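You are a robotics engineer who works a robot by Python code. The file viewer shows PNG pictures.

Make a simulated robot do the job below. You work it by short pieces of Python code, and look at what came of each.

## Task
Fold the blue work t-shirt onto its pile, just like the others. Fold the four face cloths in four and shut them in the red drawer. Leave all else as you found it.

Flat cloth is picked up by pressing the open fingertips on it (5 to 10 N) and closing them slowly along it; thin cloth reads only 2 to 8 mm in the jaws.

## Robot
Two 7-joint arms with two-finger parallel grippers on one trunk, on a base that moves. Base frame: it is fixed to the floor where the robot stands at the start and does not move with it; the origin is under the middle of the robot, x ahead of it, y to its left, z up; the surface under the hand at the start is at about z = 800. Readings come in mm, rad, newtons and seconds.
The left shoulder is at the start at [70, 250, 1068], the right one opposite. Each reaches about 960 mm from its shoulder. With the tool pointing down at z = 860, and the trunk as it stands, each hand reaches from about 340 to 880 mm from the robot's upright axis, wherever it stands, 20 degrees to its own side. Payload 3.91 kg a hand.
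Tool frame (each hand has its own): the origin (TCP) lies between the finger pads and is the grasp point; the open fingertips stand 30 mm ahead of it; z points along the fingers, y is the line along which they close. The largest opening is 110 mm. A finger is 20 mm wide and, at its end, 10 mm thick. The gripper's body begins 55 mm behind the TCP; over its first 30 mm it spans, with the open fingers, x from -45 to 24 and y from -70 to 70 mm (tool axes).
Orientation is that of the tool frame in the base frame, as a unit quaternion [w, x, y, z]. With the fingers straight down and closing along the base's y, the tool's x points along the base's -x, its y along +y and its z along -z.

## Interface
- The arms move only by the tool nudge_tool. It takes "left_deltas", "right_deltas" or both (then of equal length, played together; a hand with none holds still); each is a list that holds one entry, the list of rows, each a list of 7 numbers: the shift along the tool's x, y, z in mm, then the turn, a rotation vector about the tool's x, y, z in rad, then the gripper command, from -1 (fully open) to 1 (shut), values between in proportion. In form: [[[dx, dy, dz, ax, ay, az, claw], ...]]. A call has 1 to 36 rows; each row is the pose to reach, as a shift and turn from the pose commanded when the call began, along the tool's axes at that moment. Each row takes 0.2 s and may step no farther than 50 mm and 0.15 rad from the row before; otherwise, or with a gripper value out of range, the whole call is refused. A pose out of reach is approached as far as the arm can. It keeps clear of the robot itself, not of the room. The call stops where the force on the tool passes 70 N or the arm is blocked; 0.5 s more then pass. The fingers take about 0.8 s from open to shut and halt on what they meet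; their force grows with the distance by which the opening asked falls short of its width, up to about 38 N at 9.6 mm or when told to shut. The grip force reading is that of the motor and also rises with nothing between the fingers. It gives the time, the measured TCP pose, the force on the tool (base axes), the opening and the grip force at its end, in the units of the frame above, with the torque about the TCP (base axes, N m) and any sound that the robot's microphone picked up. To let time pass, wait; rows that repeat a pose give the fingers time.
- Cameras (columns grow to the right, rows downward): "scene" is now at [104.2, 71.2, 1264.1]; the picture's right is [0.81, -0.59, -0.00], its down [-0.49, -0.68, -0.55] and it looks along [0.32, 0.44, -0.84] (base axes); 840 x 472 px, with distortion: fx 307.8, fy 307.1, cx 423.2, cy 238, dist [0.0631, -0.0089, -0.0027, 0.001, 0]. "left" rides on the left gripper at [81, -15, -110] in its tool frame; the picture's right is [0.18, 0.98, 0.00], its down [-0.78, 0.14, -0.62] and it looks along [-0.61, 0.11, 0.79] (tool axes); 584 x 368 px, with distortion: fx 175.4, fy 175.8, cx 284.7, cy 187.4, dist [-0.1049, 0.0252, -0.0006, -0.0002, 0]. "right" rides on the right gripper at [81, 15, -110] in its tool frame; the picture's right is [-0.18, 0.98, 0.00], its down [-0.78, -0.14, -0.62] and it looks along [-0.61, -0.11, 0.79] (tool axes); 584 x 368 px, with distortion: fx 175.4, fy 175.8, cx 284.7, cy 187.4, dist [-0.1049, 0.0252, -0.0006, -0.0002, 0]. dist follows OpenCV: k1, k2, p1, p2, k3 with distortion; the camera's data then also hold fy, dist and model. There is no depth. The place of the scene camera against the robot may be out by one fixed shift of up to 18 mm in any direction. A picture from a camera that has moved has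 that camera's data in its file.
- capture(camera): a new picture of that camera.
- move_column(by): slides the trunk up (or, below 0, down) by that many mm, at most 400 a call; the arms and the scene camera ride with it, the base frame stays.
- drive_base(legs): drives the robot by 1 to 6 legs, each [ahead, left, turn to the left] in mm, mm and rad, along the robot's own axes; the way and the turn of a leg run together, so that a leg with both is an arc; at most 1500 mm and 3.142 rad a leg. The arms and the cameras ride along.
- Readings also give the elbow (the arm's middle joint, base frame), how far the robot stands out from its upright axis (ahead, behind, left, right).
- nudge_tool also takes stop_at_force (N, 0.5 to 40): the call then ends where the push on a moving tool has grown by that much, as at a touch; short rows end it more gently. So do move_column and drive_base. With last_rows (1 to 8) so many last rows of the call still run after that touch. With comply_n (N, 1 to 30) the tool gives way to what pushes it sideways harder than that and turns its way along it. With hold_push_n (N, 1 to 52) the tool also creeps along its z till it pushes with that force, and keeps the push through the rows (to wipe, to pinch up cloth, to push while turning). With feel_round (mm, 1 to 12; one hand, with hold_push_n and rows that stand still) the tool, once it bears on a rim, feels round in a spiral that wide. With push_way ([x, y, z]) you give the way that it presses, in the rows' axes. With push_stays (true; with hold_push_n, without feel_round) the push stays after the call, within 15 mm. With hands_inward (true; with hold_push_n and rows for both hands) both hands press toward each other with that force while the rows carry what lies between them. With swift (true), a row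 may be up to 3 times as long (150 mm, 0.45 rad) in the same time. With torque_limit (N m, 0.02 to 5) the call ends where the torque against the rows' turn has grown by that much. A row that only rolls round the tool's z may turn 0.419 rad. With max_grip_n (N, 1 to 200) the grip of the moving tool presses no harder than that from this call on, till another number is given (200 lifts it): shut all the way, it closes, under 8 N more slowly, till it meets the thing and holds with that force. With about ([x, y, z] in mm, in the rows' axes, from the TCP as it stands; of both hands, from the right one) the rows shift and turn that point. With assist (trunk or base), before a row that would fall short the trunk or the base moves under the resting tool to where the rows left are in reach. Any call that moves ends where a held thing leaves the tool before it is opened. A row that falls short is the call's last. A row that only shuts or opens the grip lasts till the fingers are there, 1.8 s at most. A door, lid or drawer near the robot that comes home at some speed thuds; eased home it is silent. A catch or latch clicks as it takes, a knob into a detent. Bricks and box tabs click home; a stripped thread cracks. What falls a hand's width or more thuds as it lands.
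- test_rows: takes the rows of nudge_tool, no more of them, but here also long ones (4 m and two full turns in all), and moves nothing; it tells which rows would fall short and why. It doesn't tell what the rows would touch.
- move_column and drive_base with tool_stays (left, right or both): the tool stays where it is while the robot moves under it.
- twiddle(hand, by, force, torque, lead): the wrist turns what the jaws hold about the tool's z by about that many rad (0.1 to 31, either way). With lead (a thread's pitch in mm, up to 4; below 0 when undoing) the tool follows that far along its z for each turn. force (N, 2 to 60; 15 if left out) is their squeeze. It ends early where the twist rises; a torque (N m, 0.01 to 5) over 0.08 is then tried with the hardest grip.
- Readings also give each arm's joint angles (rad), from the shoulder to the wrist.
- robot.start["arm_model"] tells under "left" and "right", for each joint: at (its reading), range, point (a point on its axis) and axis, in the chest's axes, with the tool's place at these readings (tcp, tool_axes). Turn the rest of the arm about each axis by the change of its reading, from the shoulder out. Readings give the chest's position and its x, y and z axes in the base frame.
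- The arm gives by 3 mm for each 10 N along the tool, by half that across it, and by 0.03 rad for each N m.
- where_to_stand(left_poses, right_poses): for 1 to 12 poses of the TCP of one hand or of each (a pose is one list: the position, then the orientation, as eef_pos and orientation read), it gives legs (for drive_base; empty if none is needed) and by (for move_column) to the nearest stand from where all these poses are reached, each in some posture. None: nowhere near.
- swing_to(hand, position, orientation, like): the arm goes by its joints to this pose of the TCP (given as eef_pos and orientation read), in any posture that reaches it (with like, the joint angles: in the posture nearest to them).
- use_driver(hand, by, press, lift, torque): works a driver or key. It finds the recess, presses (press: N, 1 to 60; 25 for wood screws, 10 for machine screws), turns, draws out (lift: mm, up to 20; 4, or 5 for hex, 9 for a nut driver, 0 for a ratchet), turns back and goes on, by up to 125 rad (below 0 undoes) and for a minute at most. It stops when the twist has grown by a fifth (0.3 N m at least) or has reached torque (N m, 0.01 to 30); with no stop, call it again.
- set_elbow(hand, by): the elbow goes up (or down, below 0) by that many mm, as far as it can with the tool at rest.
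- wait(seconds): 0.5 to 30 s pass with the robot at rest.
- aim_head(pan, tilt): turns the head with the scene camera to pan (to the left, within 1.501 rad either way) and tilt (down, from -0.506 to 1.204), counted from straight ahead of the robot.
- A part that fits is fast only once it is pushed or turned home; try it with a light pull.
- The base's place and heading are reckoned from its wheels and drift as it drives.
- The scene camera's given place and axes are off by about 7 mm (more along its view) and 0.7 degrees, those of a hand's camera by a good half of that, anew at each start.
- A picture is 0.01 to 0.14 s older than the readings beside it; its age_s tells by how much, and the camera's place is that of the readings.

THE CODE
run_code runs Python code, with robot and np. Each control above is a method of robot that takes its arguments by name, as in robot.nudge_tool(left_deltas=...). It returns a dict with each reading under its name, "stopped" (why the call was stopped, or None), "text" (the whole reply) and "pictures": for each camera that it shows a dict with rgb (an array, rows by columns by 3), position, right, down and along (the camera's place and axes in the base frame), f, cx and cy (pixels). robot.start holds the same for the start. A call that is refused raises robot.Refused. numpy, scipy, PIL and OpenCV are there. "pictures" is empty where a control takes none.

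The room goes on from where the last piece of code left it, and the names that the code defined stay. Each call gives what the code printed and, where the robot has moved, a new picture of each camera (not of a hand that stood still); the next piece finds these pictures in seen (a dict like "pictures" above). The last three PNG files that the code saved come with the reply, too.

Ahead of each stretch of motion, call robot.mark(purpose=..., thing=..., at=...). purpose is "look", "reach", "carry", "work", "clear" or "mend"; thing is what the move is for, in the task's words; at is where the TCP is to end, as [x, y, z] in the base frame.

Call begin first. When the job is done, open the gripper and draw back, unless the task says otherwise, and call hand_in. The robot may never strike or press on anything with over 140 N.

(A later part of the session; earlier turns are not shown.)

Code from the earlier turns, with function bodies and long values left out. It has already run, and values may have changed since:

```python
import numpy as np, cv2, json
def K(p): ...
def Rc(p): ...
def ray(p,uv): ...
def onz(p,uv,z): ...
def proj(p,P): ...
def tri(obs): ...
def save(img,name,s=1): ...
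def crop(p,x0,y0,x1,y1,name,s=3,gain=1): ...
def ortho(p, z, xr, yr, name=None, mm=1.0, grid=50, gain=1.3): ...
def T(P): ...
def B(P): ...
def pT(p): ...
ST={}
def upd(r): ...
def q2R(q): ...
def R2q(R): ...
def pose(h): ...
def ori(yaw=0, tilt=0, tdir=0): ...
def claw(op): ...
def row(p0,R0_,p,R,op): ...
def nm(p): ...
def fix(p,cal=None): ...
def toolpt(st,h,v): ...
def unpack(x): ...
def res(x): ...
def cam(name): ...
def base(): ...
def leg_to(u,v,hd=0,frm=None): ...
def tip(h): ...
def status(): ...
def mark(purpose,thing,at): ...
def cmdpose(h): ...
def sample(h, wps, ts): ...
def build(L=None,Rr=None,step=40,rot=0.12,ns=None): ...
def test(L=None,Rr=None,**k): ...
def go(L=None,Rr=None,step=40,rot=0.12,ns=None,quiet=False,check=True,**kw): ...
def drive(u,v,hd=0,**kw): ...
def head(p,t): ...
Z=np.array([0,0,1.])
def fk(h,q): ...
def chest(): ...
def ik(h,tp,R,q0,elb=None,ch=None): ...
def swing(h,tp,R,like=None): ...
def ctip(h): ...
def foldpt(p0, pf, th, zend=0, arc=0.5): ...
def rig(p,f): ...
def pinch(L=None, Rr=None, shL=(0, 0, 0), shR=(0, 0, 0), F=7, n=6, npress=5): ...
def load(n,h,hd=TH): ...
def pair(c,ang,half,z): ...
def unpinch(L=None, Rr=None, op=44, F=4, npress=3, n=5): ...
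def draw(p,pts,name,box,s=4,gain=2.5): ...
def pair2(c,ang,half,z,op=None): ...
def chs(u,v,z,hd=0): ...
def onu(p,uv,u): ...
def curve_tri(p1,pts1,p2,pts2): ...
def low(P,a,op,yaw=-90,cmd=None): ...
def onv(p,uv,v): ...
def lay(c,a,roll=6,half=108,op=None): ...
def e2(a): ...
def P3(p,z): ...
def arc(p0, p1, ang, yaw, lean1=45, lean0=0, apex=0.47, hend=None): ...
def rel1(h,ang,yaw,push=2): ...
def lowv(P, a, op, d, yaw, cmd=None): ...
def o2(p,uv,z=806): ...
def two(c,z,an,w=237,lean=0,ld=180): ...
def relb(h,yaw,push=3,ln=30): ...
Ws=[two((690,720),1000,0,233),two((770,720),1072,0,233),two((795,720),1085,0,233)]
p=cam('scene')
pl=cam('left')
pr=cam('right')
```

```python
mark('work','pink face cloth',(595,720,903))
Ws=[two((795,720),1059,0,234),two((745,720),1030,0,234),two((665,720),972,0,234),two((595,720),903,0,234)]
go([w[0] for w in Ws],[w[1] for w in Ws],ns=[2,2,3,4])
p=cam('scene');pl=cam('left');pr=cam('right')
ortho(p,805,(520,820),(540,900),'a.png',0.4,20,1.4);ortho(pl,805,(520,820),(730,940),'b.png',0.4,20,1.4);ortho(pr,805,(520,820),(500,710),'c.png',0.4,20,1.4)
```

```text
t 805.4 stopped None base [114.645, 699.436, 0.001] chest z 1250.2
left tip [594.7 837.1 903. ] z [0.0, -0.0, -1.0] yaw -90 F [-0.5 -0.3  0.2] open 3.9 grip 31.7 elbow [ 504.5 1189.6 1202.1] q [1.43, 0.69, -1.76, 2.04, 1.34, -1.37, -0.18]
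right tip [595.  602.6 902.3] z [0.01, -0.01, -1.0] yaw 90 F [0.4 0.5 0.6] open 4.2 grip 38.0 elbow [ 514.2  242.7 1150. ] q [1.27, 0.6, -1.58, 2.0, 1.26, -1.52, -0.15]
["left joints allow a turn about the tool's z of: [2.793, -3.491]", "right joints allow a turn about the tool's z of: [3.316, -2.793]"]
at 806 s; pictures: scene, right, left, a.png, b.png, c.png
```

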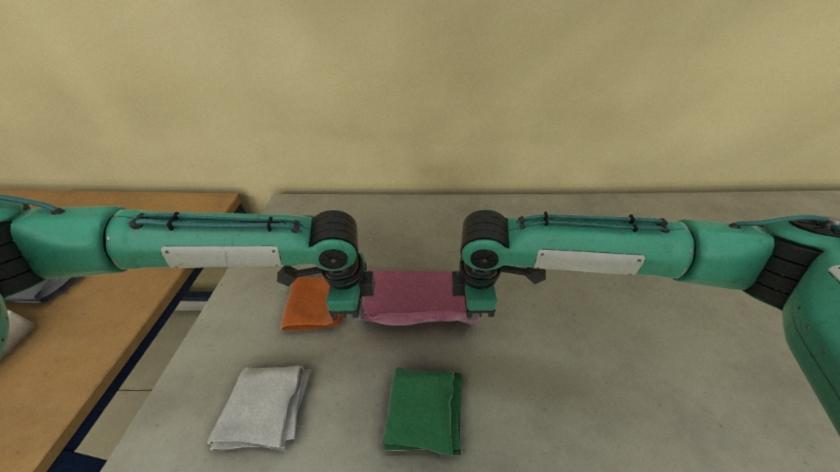

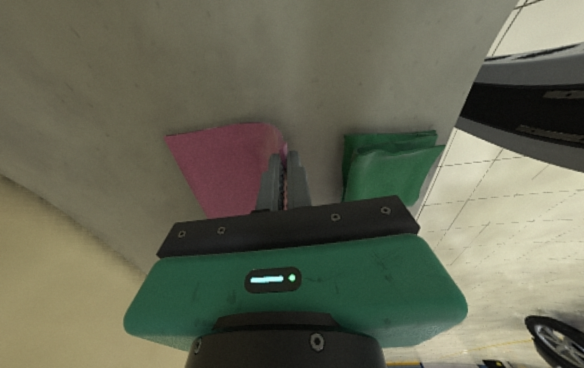

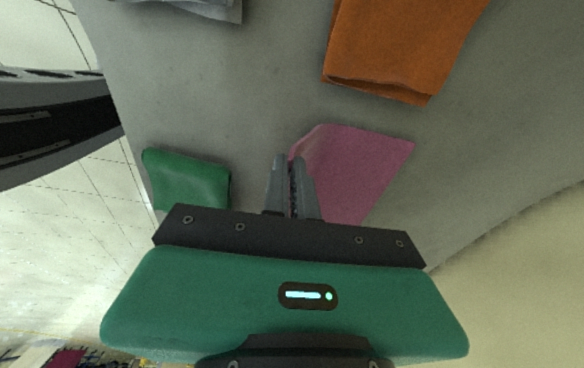

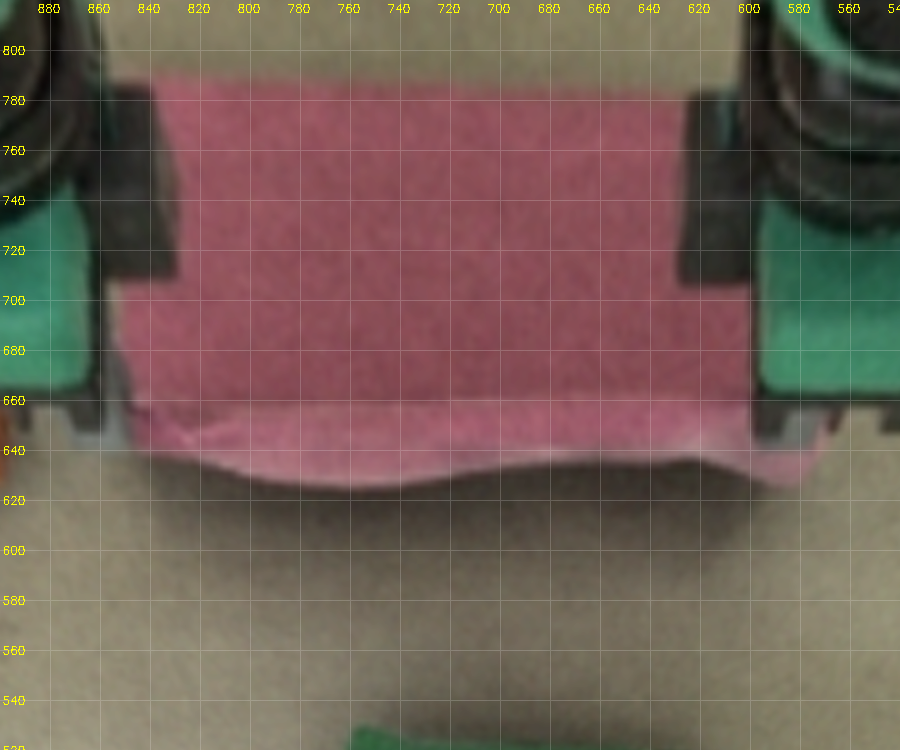

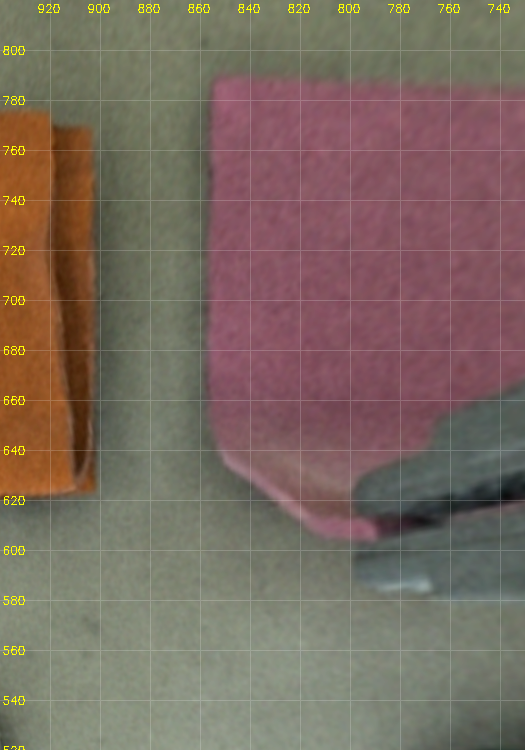

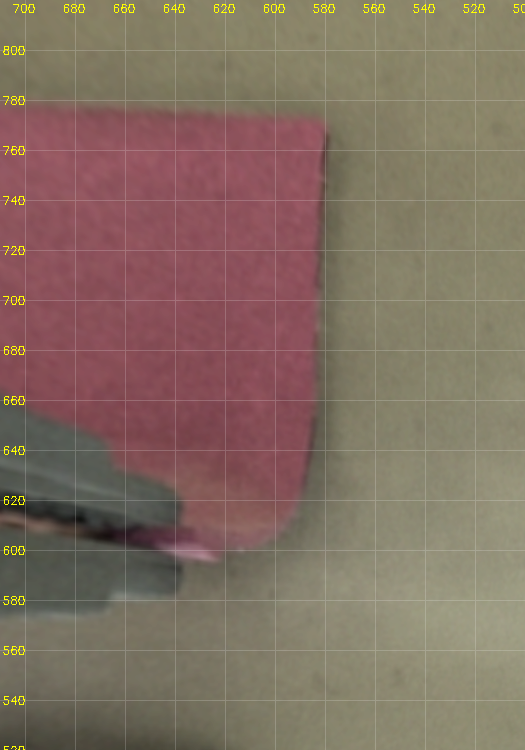

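```python
def zf(uL,uR,ln=44):
    WL=[];WR=[]
    for f,z,l in[(0.35,910,0.18),(0.66,885,0.55),(0.89,850,0.86),(1,823,1)]:
        WL.append((np.array([595+(uL-595)*f,837-f*0.5,z]),ori(-90-3*f,ln*l,178),0));WR.append((np.array([595+(uR-595)*f,603-f*1.5,z]),ori(90-3*f,ln*l,178),0))
    return WL,WR
for ln in(44,38):
    WL,WR=zf(771,746,ln)
    print(test(WL+[(WL[-1][0]+[35,0,14],ori(-93,28,178),22)],WR+[(WR[-1][0]+[35,0,14],ori(87,28,178),22)],ns=[4,3,3,3,3]))
```

```text
16 rows: left hand would fall short: row 12, 13, 14 (row 12: the arm is stretched; short by 6.0 mm and 0.017 rad; another posture of the arm reaches the last pose; with assist the robot looks for a place from which the rows are in reach)
False
16 rows: every row is in reach
True
at 806 s; pictures: scene
```

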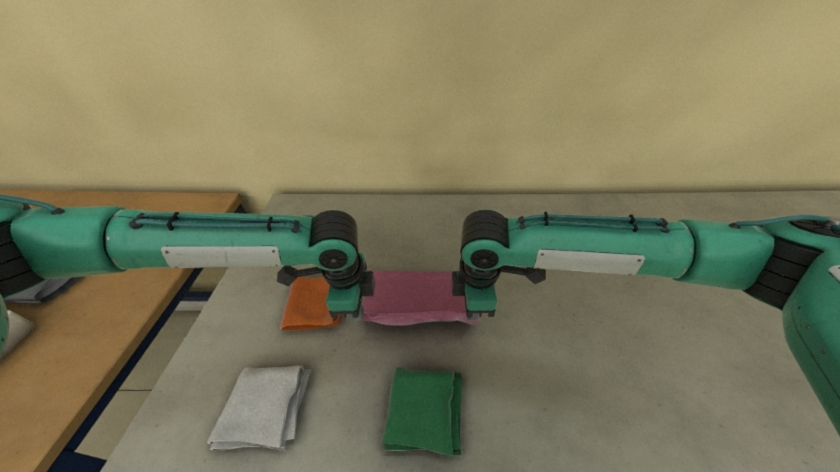

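```python
mark('work','pink face cloth',(758,720,823))
WL,WR=zf(771,746,38)
go(WL,WR,ns=[4,3,3,3])
pl=cam('left');pr=cam('right')
crop(pl,200,80,380,230,'a.png',5,1.5);crop(pr,200,80,380,230,'b.png',5,1.5)
```

```text
t 810.3 stopped None base [114.645, 699.436, 0.001] chest z 1249.1
left tip [774.8 835.9 821.5] z [-0.62, 0.02, -0.79] yaw -93 F [-0.5 -0.8  0.1] open 3.9 grip 31.5 elbow [ 561.6  897.5 1120.9] q [1.25, -0.08, -1.81, 0.15, 1.86, -1.87, -1.38]
right tip [746.3 602.1 822.7] z [-0.61, 0.03, -0.79] yaw 87 F [ 0.3 -0.   1.5] open 3.9 grip 38.4 elbow [ 561.9  430.9 1109. ] q [1.21, 0.1, -1.52, 0.61, 1.71, -1.84, -0.98]
["left joints allow a turn about the tool's z of: [1.396, -0.175]", "right joints allow a turn about the tool's z of: [4.014, -1.92]"]
at 810 s; pictures: scene, right, left, a.png, b.png
```

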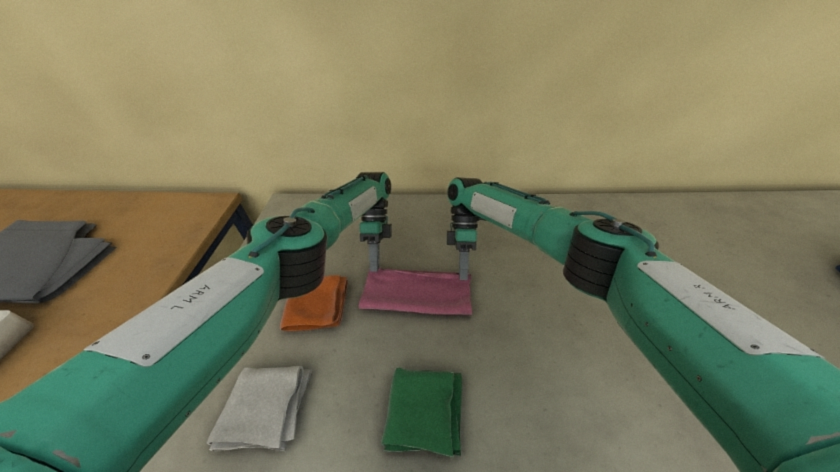

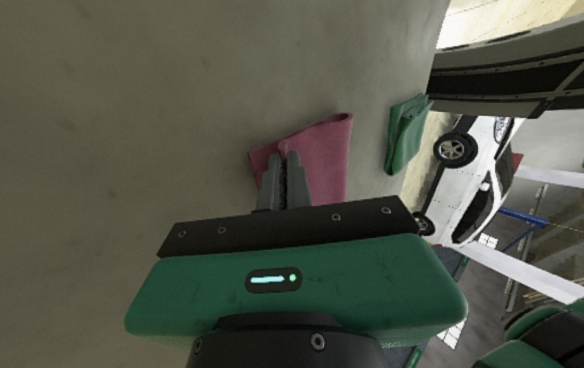

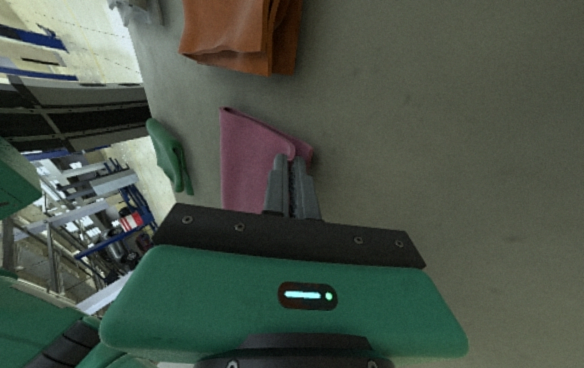

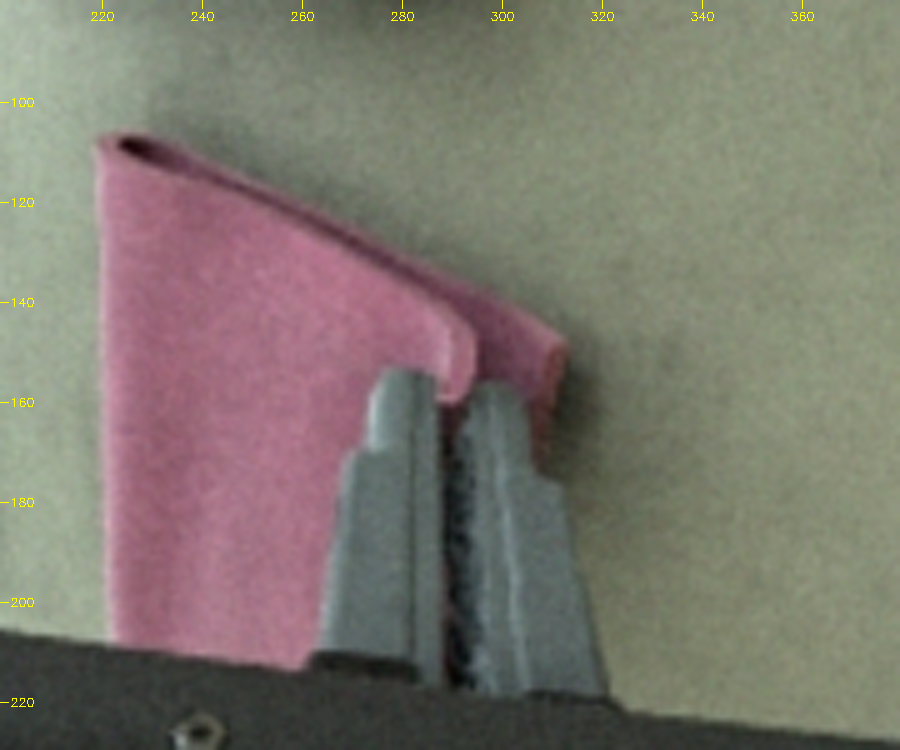

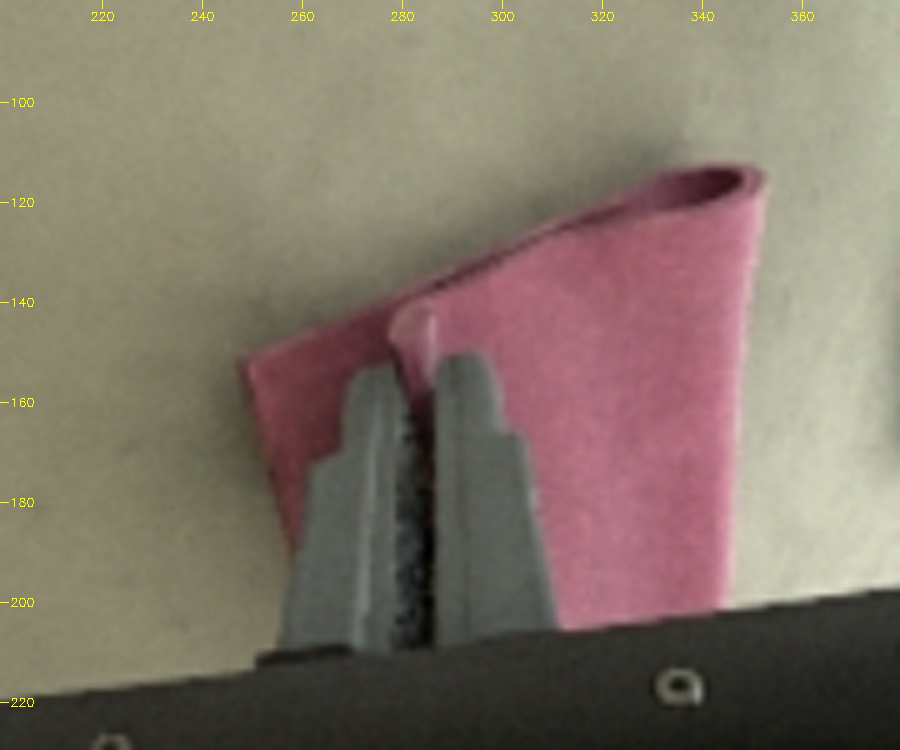

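```python
mark('clear','pink face cloth',(720,842,885))
a=ctip('left');b=ctip('right');X=e2(-2)
WL=[(a-3*Z,ori(-93,37,178),0),(a+2*X+0*Z,ori(-93,35,178),18),(a+30*X+11*Z,ori(-93,22,178),22),((795,840,885),ori(-75,10,180),28),((722,842,885),ori(-2,6,268),36)]
WR=[(b+3*X-3*Z,None,0),(b+5*X+1*Z,ori(87,37,178),18),(b+40*X+11*Z,ori(87,28,178),22),((785,590,890),ori(87,15,180),28),((660,400,950),ori(60,0,180),34)]
go(WL,WR,ns=[1,2,3,2,10])
p=cam('scene');pl=cam('left')
ortho(p,808,(600,840),(540,900),'a.png',0.4,20,1.4);ortho(pl,808,(600,840),(570,930),'b.png',0.4,20,1.4)
```

```text
t 815.3 stopped None base [114.645, 699.436, 0.001] chest z 1248.7
left tip [717.9 843.3 885.6] z [0.0, -0.1, -0.99] yaw -2 F [-0.4  0.6  0. ] open 35.0 grip 0.0 elbow [ 520.5 1166.3 1205.9] q [1.46, 0.62, -1.78, 1.65, 1.5, -1.22, 1.0]
right tip [660.1 399.2 951.1] z [-0.01, -0.0, -1.0] yaw 61 F [ 0.3 -0.2  0.8] open 35.3 grip 0.0 elbow [ 413.6  122.3 1207.2] q [1.38, 1.01, -1.53, 1.91, 1.44, -1.49, -0.15]
["left joints allow a turn about the tool's z of: [3.84, -1.92]", "right joints allow a turn about the tool's z of: [3.142, -2.793]"]
at 815 s; pictures: scene, right, left, a.png, b.png
```

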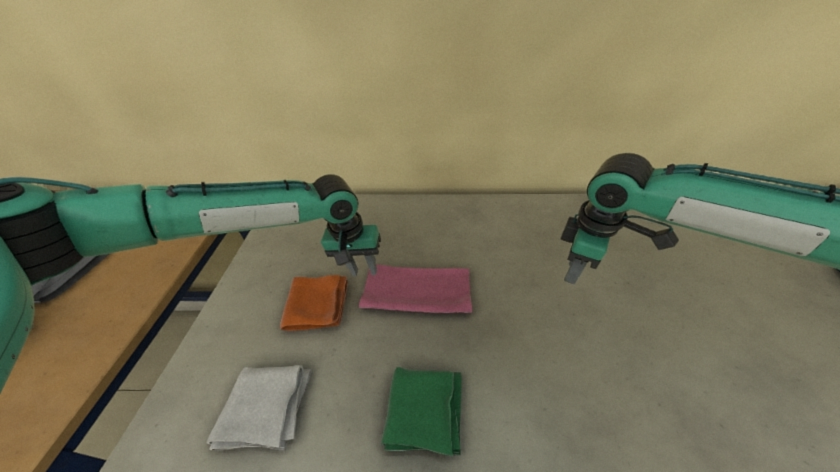

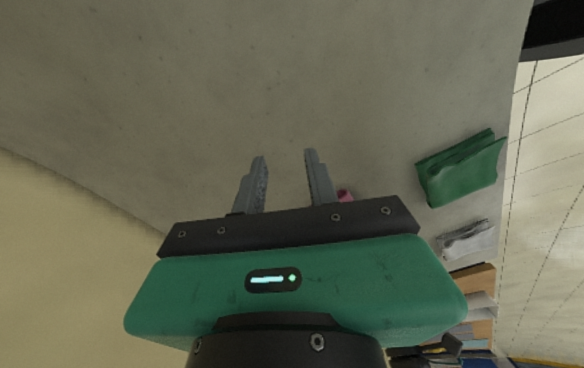

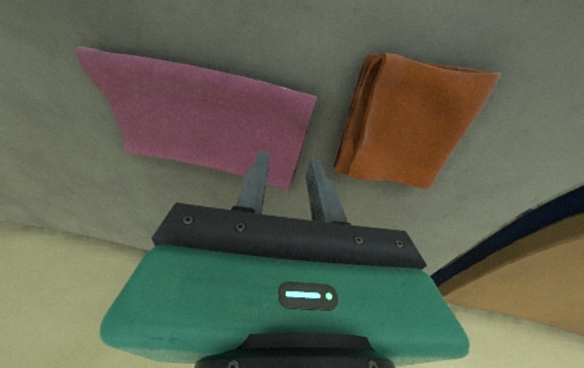

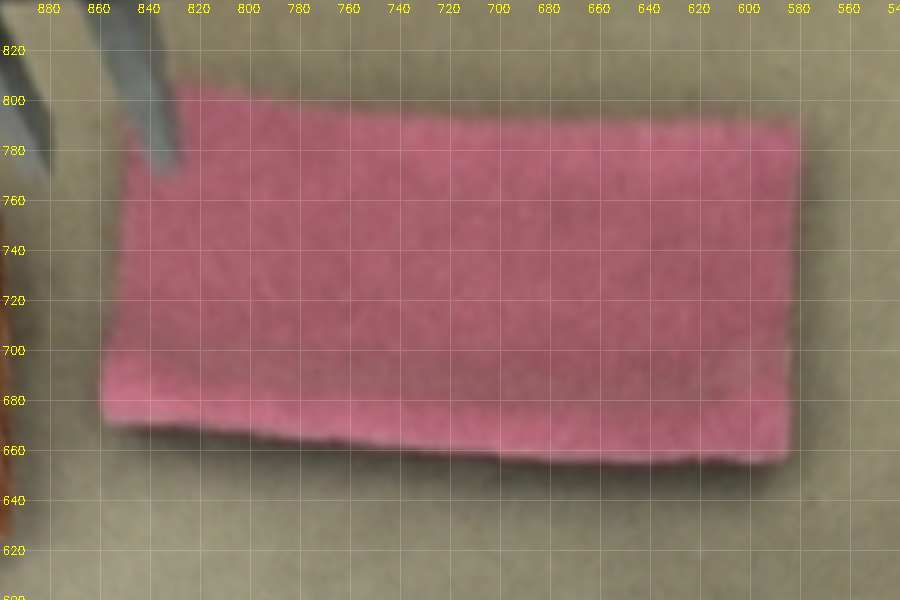

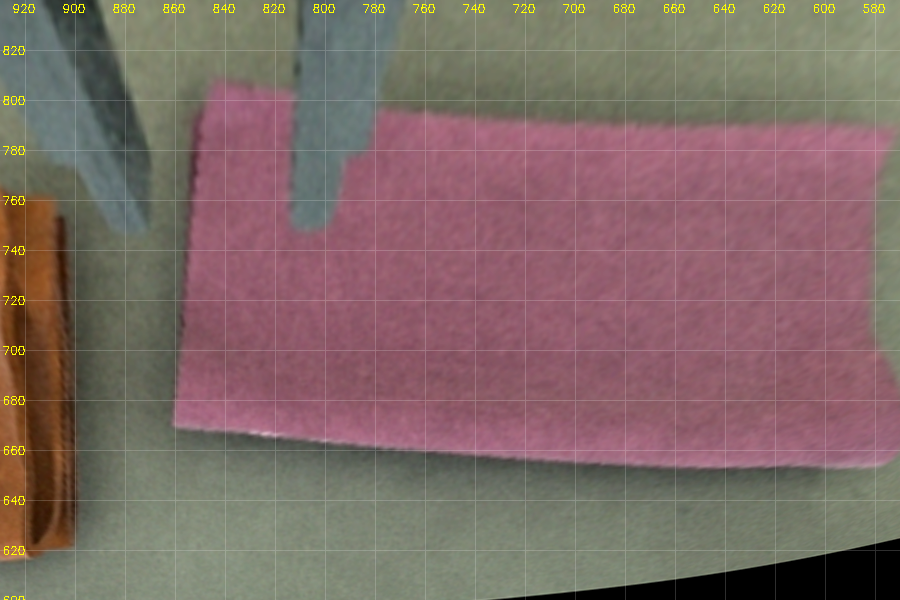

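```python
ang=86.5;ex=e2(ang);yaw=-3.5
e=np.array([735,855.5,0.]);b0=e-16*ex
mark('reach','pink face cloth',P3(b0,813))
go([(P3(b0,835),ori(yaw,6,ang+180),36),(P3(b0,813),ori(yaw,6,ang+180),36)],None,ns=[2,3],quiet=True)
pinch(True,None,-13*ex,F=6)
pl=cam('left');crop(pl,200,80,380,230,'a.png',5,1.5)
b0=ctip('left');b1=b0-203*e2(87);b1[2]=826
for ln in(45,40,35):
    W=arc(b0,b1,ang,yaw,lean1=ln,lean0=-6,apex=0.5)
    print(ln,test(W+[(b1-9*ex+3*Z,None,24),(b1-50*ex+13*Z,ori(yaw,ln-10,ang),26)],None,ns=[3,3,4,4,3,3,2,3]))
```

```text
t 820.3 stopped None base [114.645, 699.436, 0.001] chest z 1249.6
left tip [734.5 825.7 807.7] z [-0.01, -0.11, -0.99] yaw -4 F [-0.9  2.1  6. ] open 7.6 grip 32.1 elbow [ 532.4 1132.1 1162.9] q [1.34, 0.52, -1.8, 1.48, 1.46, -1.12, 0.92]
right tip [659.8 399.2 951.3] z [-0.01, -0.0, -1.0] yaw 61 F [ 0.5 -0.4  0.7] open 35.3 grip 0.0 elbow [ 414.1  123.2 1206.9] q [1.38, 1.01, -1.53, 1.91, 1.44, -1.49, -0.15]
["left joints allow a turn about the tool's z of: [3.84, -2.094]"]
25 rows: left hand would fall short: row 19, 20, 21, 22, 23, 24, 25 (row 19: the arm would meet the robot's body; short by 11.0 mm and 0.017 rad; the last pose is in reach with the trunk moved by -250.0 mm; with assist the robot looks for a place from which the rows are in reach)
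45 False
25 rows: left hand would fall short: row 20, 21, 22, 23, 24, 25 (row 20: the arm would meet the robot's body; short by 7.0 mm and 0.017 rad; the last pose is in reach with the trunk moved by -200.0 mm; with assist the robot looks for a place from which the rows are in reach)
40 False
25 rows: every row is in reach
35 True
at 820 s; pictures: scene, left, a.png
```

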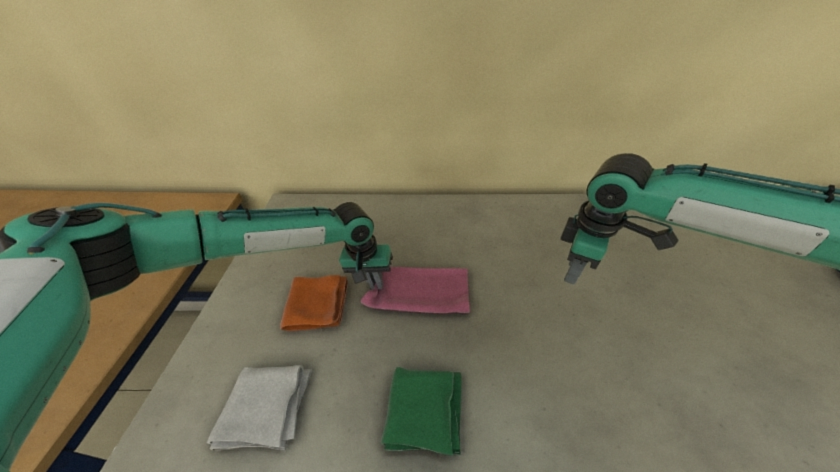

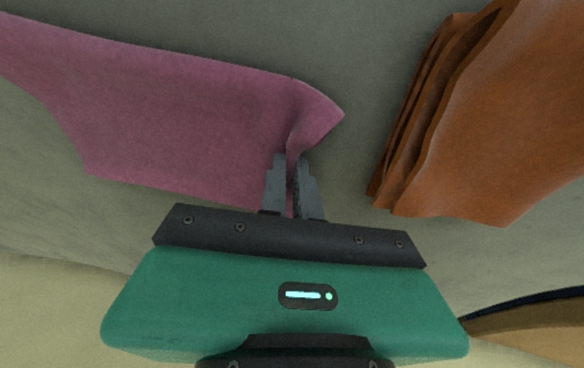

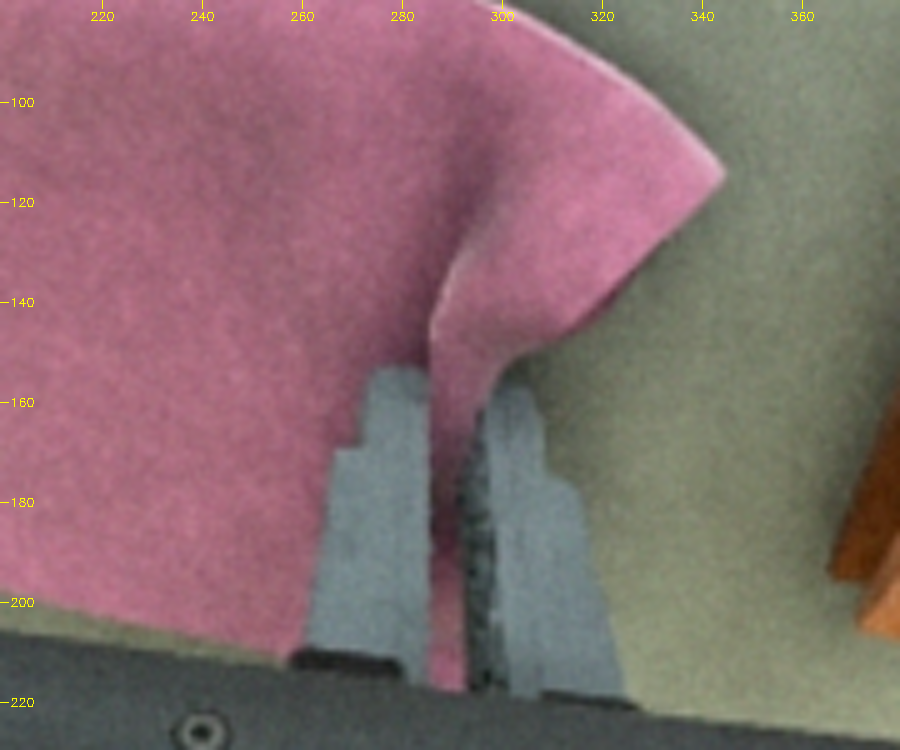

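```python
r0=ctip('right');r1=np.array([520,330,960.])
for ln in(45,40,37):
    W=arc(b0,b1,ang,yaw,lean1=ln,lean0=-6,apex=0.5)
    WRr=[(r0+(r1-r0)*f,ori(60-40*f),34) for f in(0.15,0.4,0.75,1,1,1,1,1)]
    print(ln,test(W+[(b1-9*ex+3*Z,None,24),(b1-50*ex+13*Z,ori(yaw,ln-10,ang),26)],WRr,ns=[3,3,4,4,3,3,2,3]))
```

```text
25 rows: left hand would fall short: row 19, 20, 21, 22, 23, 24, 25 (row 19: the arm would meet the robot's body; short by 11.0 mm and 0.017 rad; the last pose is in reach with the trunk moved by -250.0 mm; with assist the robot looks for a place from which the rows are in reach)
45 False
25 rows: left hand would fall short: row 20, 21, 22, 23, 24, 25 (row 20: the arm would meet the robot's body; short by 7.0 mm and 0.017 rad; the last pose is in reach with the trunk moved by -200.0 mm; with assist the robot looks for a place from which the rows are in reach)
40 False
25 rows: every row is in reach
37 True
at 820 s; pictures: scene
```

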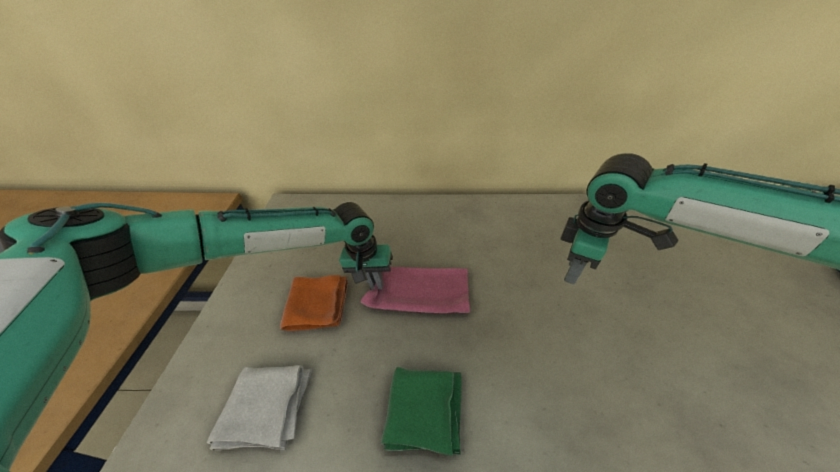

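```python
b1=b0-207*e2(87);b1[2]=826
mark('work','pink face cloth',b1)
W=arc(b0,b1,ang,yaw,lean1=36,lean0=-6,apex=0.5)
go(W,None,ns=[3,3,4,4,3,3])
p=cam('scene');pl=cam('left');crop(pl,200,40,440,230,'a.png',4,1.5);crop(p,390,240,510,340,'b.png',7,1.4)
```

```text
t 824.9 stopped None base [114.645, 699.436, 0.001] chest z 1249.6
left tip [722.7 617.9 825.2] z [0.03, 0.59, -0.81] yaw -4 F [-0.6  0.7  0.8] open 6.7 grip 28.6 elbow [ 536.8  784.2 1151.1] q [1.32, -0.39, -2.04, 0.68, 1.4, -1.71, 1.08]
right tip [659.9 399.1 951.1] z [-0.01, -0.0, -1.0] yaw 61 F [ 0.5 -0.4  0.9] open 35.3 grip 0.1 elbow [ 414.5  124.1 1207.1] q [1.38, 1.0, -1.53, 1.91, 1.44, -1.5, -0.15]
["left joints allow a turn about the tool's z of: [4.014, -1.92]"]
at 825 s; pictures: scene, left, a.png, b.png
```

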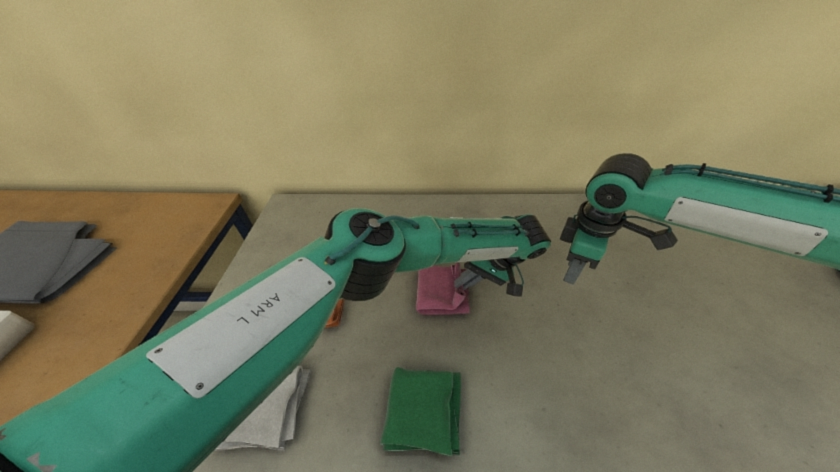

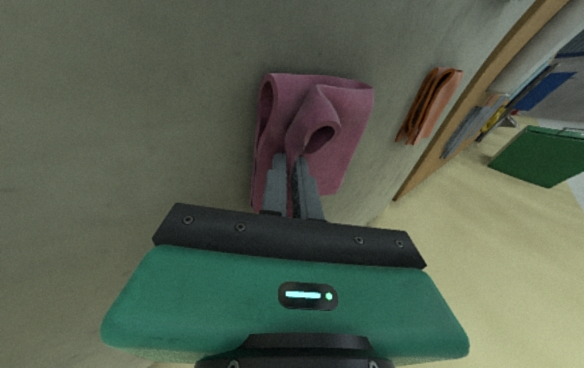

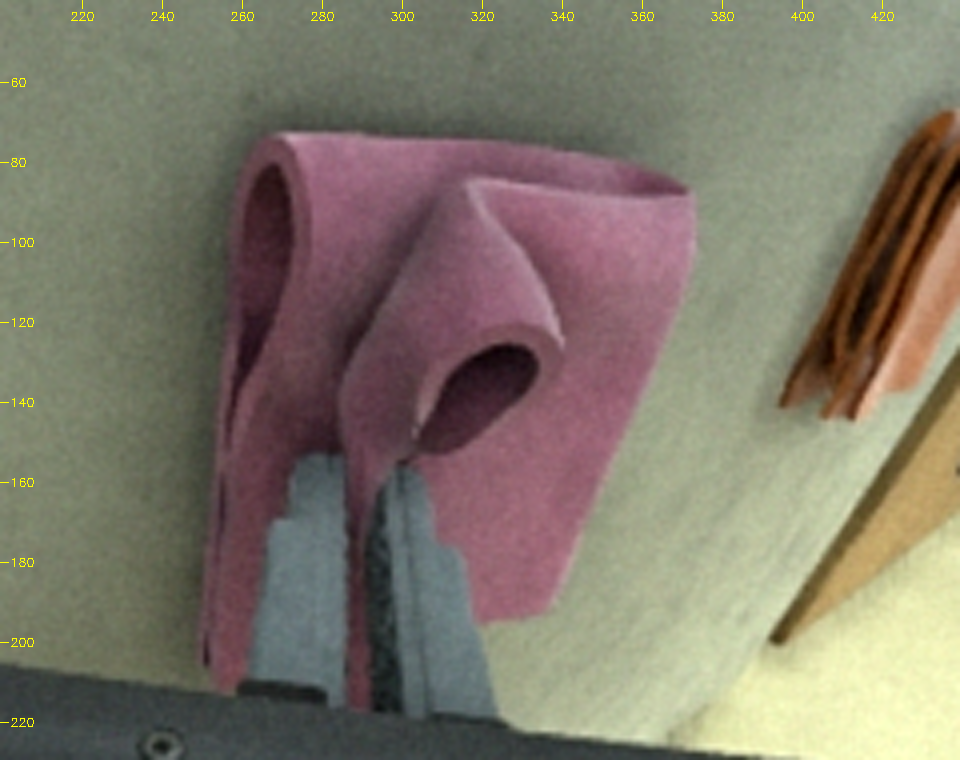

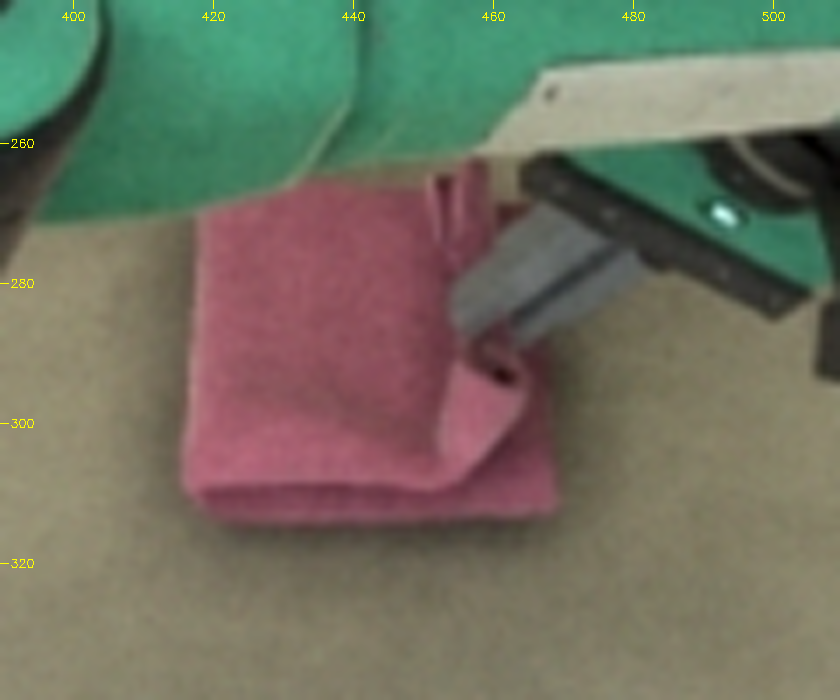

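```python
a=ctip('left');X=e2(ang-90)
mark('clear','pink face cloth',(560,780,960))
W=[(a-3*ex-3*X,None,0),(a-6*ex-3*X+3*Z,ori(yaw,34,ang),24),(a-48*ex-3*X+12*Z,ori(yaw,26,ang),26),(a-52*ex+75*Z,ori(yaw,12,ang),30),((560,830,965),ori(0,0,ang),40)]
go(W,None,ns=[2,2,3,3,8])
p=cam('scene');pl=cam('left');ortho(p,812,(600,850),(520,780),'a.png',0.3,20,1.4)
```

```text
Traceback (most recent call last):
  File "code205", line 4, in <module>
    go(W,None,ns=[2,2,3,3,8])
    ~~^^^^^^^^^^^^^^^^^^^^^^^
  File "code13", line 71, in go
    if 'fall short' in t: raise Exception(t)
                          ^^^^^^^^^^^^^^^^^^
Exception: left hand would fall short: row 7 (row 7: the arm would meet the other arm; short by 7.0 mm and 0.035 rad; another posture of the arm reaches the last pose; with assist the robot looks for a place from which the rows are in reach)
at 825 s; pictures: scene
```

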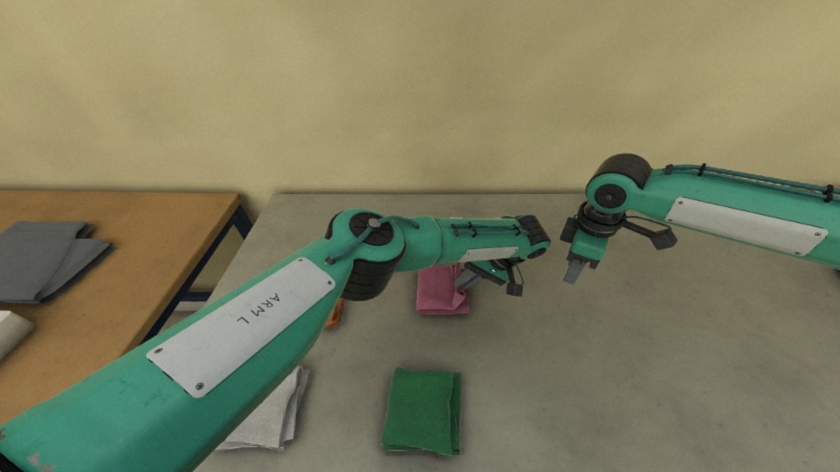

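```python
r0=ctip('right');r1=np.array([560,340,965.])
WRr=[(r0+(r1-r0)*f,ori(60-30*f),34) for f in(0.2,0.55,0.9,1,1)]
go(W,WRr,ns=[2,2,3,3,8])
p=cam('scene');pl=cam('left');ortho(p,812,(600,850),(520,780),'a.png',0.3,20,1.4)
```

```text
t 830.6 stopped None base [114.645, 699.436, 0.001] chest z 1248.5
left tip [559.8 830.9 965.1] z [0.0, 0.0, -1.0] yaw 0 F [-0.5  0.4  0.3] open 40.9 grip 0.1 elbow [ 505.1 1193.5 1248.9] q [1.58, 0.7, -1.77, 2.18, 1.46, -1.41, 1.49]
right tip [560.7 341.7 965.1] z [0.0, -0.0, -1.0] yaw 30 F [ 0.4 -0.6  1. ] open 35.3 grip 0.1 elbow [ 309.1   69.8 1225. ] q [1.37, 1.31, -1.53, 2.19, 1.44, -1.48, 0.37]
["left joints allow a turn about the tool's z of: [4.363, -1.571]", "right joints allow a turn about the tool's z of: [2.618, -3.316]"]
at 831 s; pictures: scene, right, left, a.png
```

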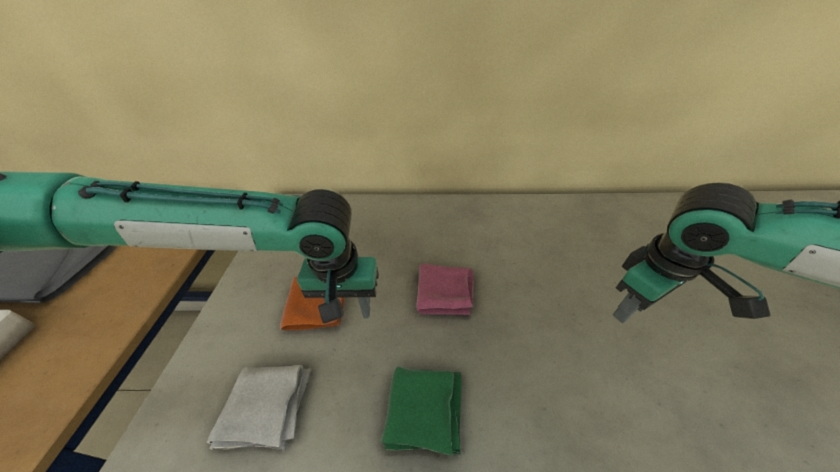

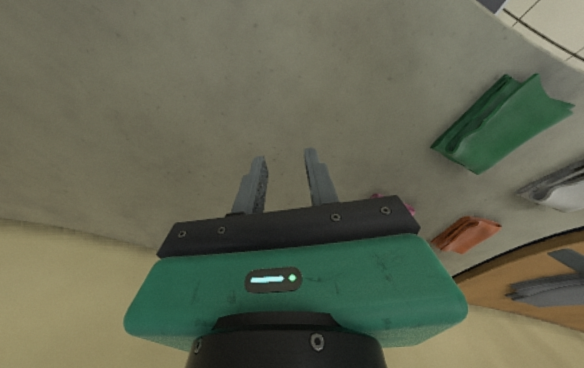

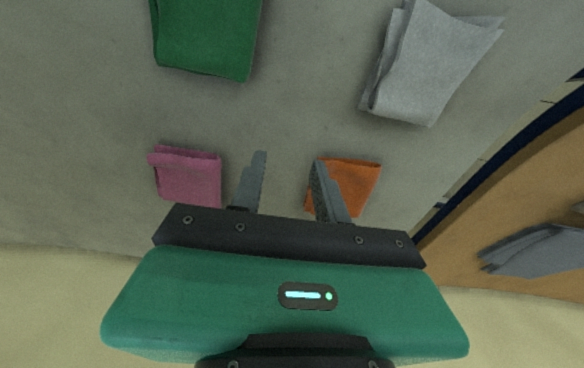

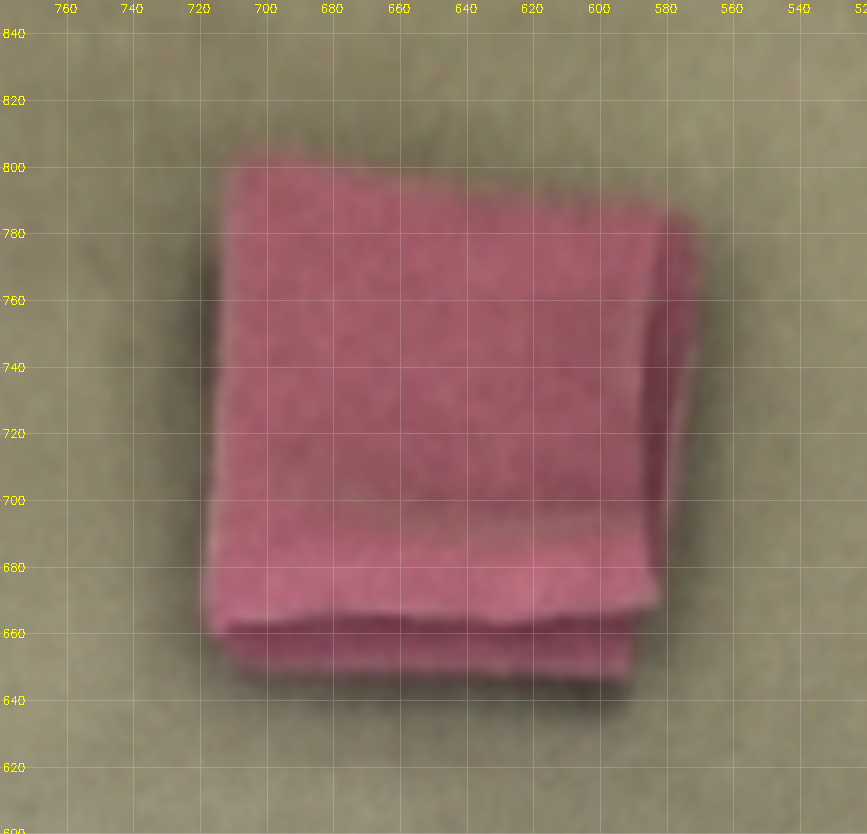

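```python
mark('reach','red drawer',(308,980,697))
drive(-150,830,0)
head(0.1,0.95)
p=cam('scene');pl=cam('left');save(p['rgb'],'a.png')
print(ST['text'][:1500] if 'text' in ST else ST.keys())
```

```text
t 833.0 stopped None base [-150.416, 827.041, -0.004] chest z 1248.7
left tip [293.6 961.  966. ] z [0.0, 0.0, -1.0] yaw 0 F [-0.5  0.8  0.2] open 40.9 grip 0.0 elbow [ 239.5 1322.5 1248.9] q [1.58, 0.7, -1.77, 2.18, 1.46, -1.41, 1.49]
right tip [294.7 472.  965.7] z [0.0, 0.0, -1.0] yaw 30 F [ 0.3 -0.6  0.8] open 35.3 grip 0.1 elbow [  43.6  199.8 1225. ] q [1.37, 1.31, -1.53, 2.19, 1.44, -1.47, 0.37]
clock: 834.1
left_eef_pos: [-100.6, 999.9, 995.7]
left_orientation: [0.0, -0.198, 0.98, 0.001]
left_force: [-0.6, 0.4, 0.2]
left_wrist_torque: [-0.06, -0.09, 0.0]
left_opening: 40.9
left_gripper_force: 0.1
left_joint angles: [1.583, 0.698, -1.77, 2.178, 1.464, -1.408, 1.489]
left_elbow: [-291.8, 1312.0, 1248.9]
right_eef_pos: [90.1, 549.3, 995.1]
right_orientation: [0.0, -0.445, 0.896, 0.0]
right_force: [0.4, -0.4, 0.7]
right_wrist_torque: [0.07, 0.07, -0.02]
right_opening: 35.3
right_gripper_force: 0.0
right_joint angles: [1.372, 1.307, -1.532, 2.189, 1.435, -1.473, 0.367]
right_elbow: [-35.9, 200.9, 1225.1]
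trunk travel left (down, up): [-684.0, 256.0]
robot x, y, heading: [-459.2, 704.2, 0.394]
stands out: [500.0, 290.0, 560.0, 700.0]
chest position: [-454.1, 708.2, 1248.5]
chest axes: [[0.9209, 0.3897, -0.0032], [-0.3897, 0.9209, 0.0008], [0.0033, 0.0005, 1.0]]
head pan, tilt: [0.098, 0.948]
at 834 s; pictures: scene, right, left, a.png
```

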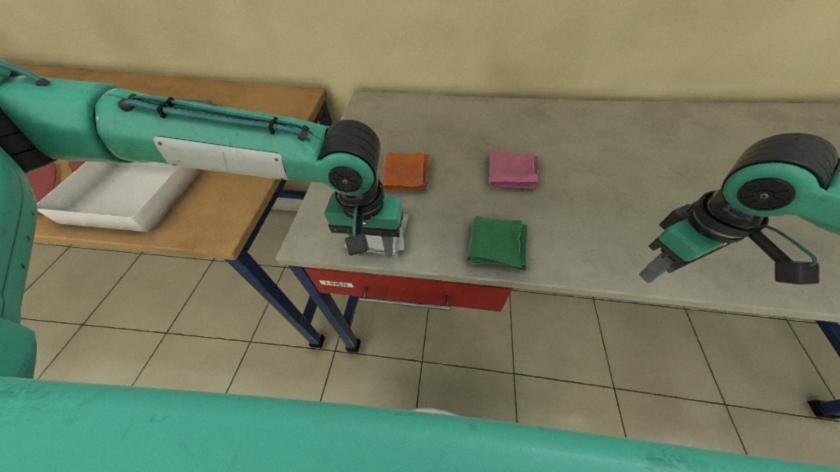

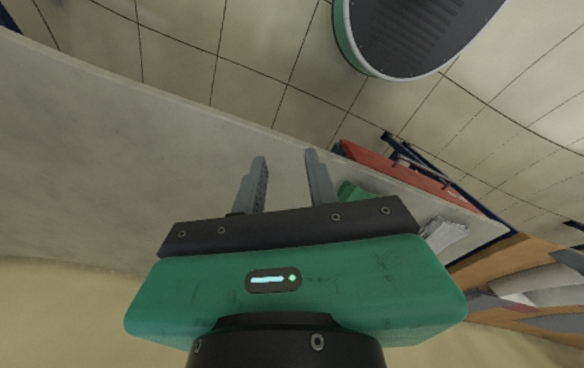

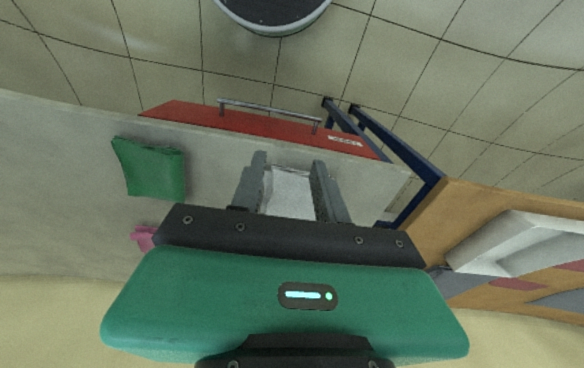

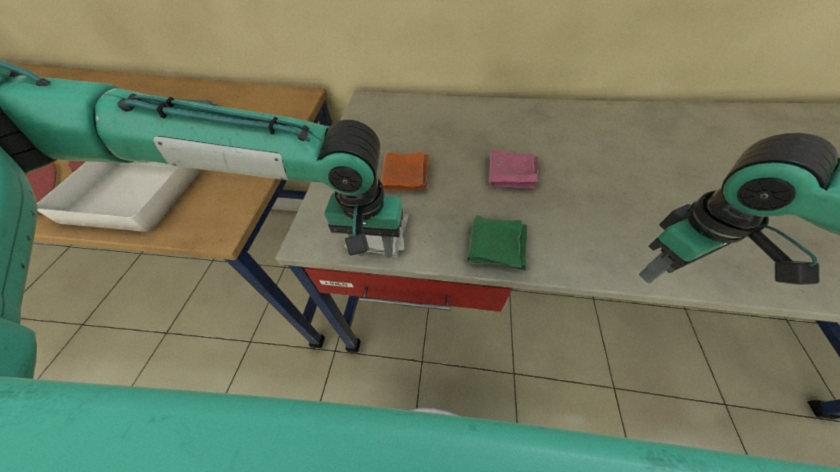

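```python
pr=cam('right')
crop(p,290,250,530,330,'a.png',5,1.5);crop(pl,125,85,405,175,'b.png',4,1.5);crop(pr,320,125,490,225,'c.png',6,1.5)
```

```text
at 834 s; pictures: a.png, b.png, c.png
```

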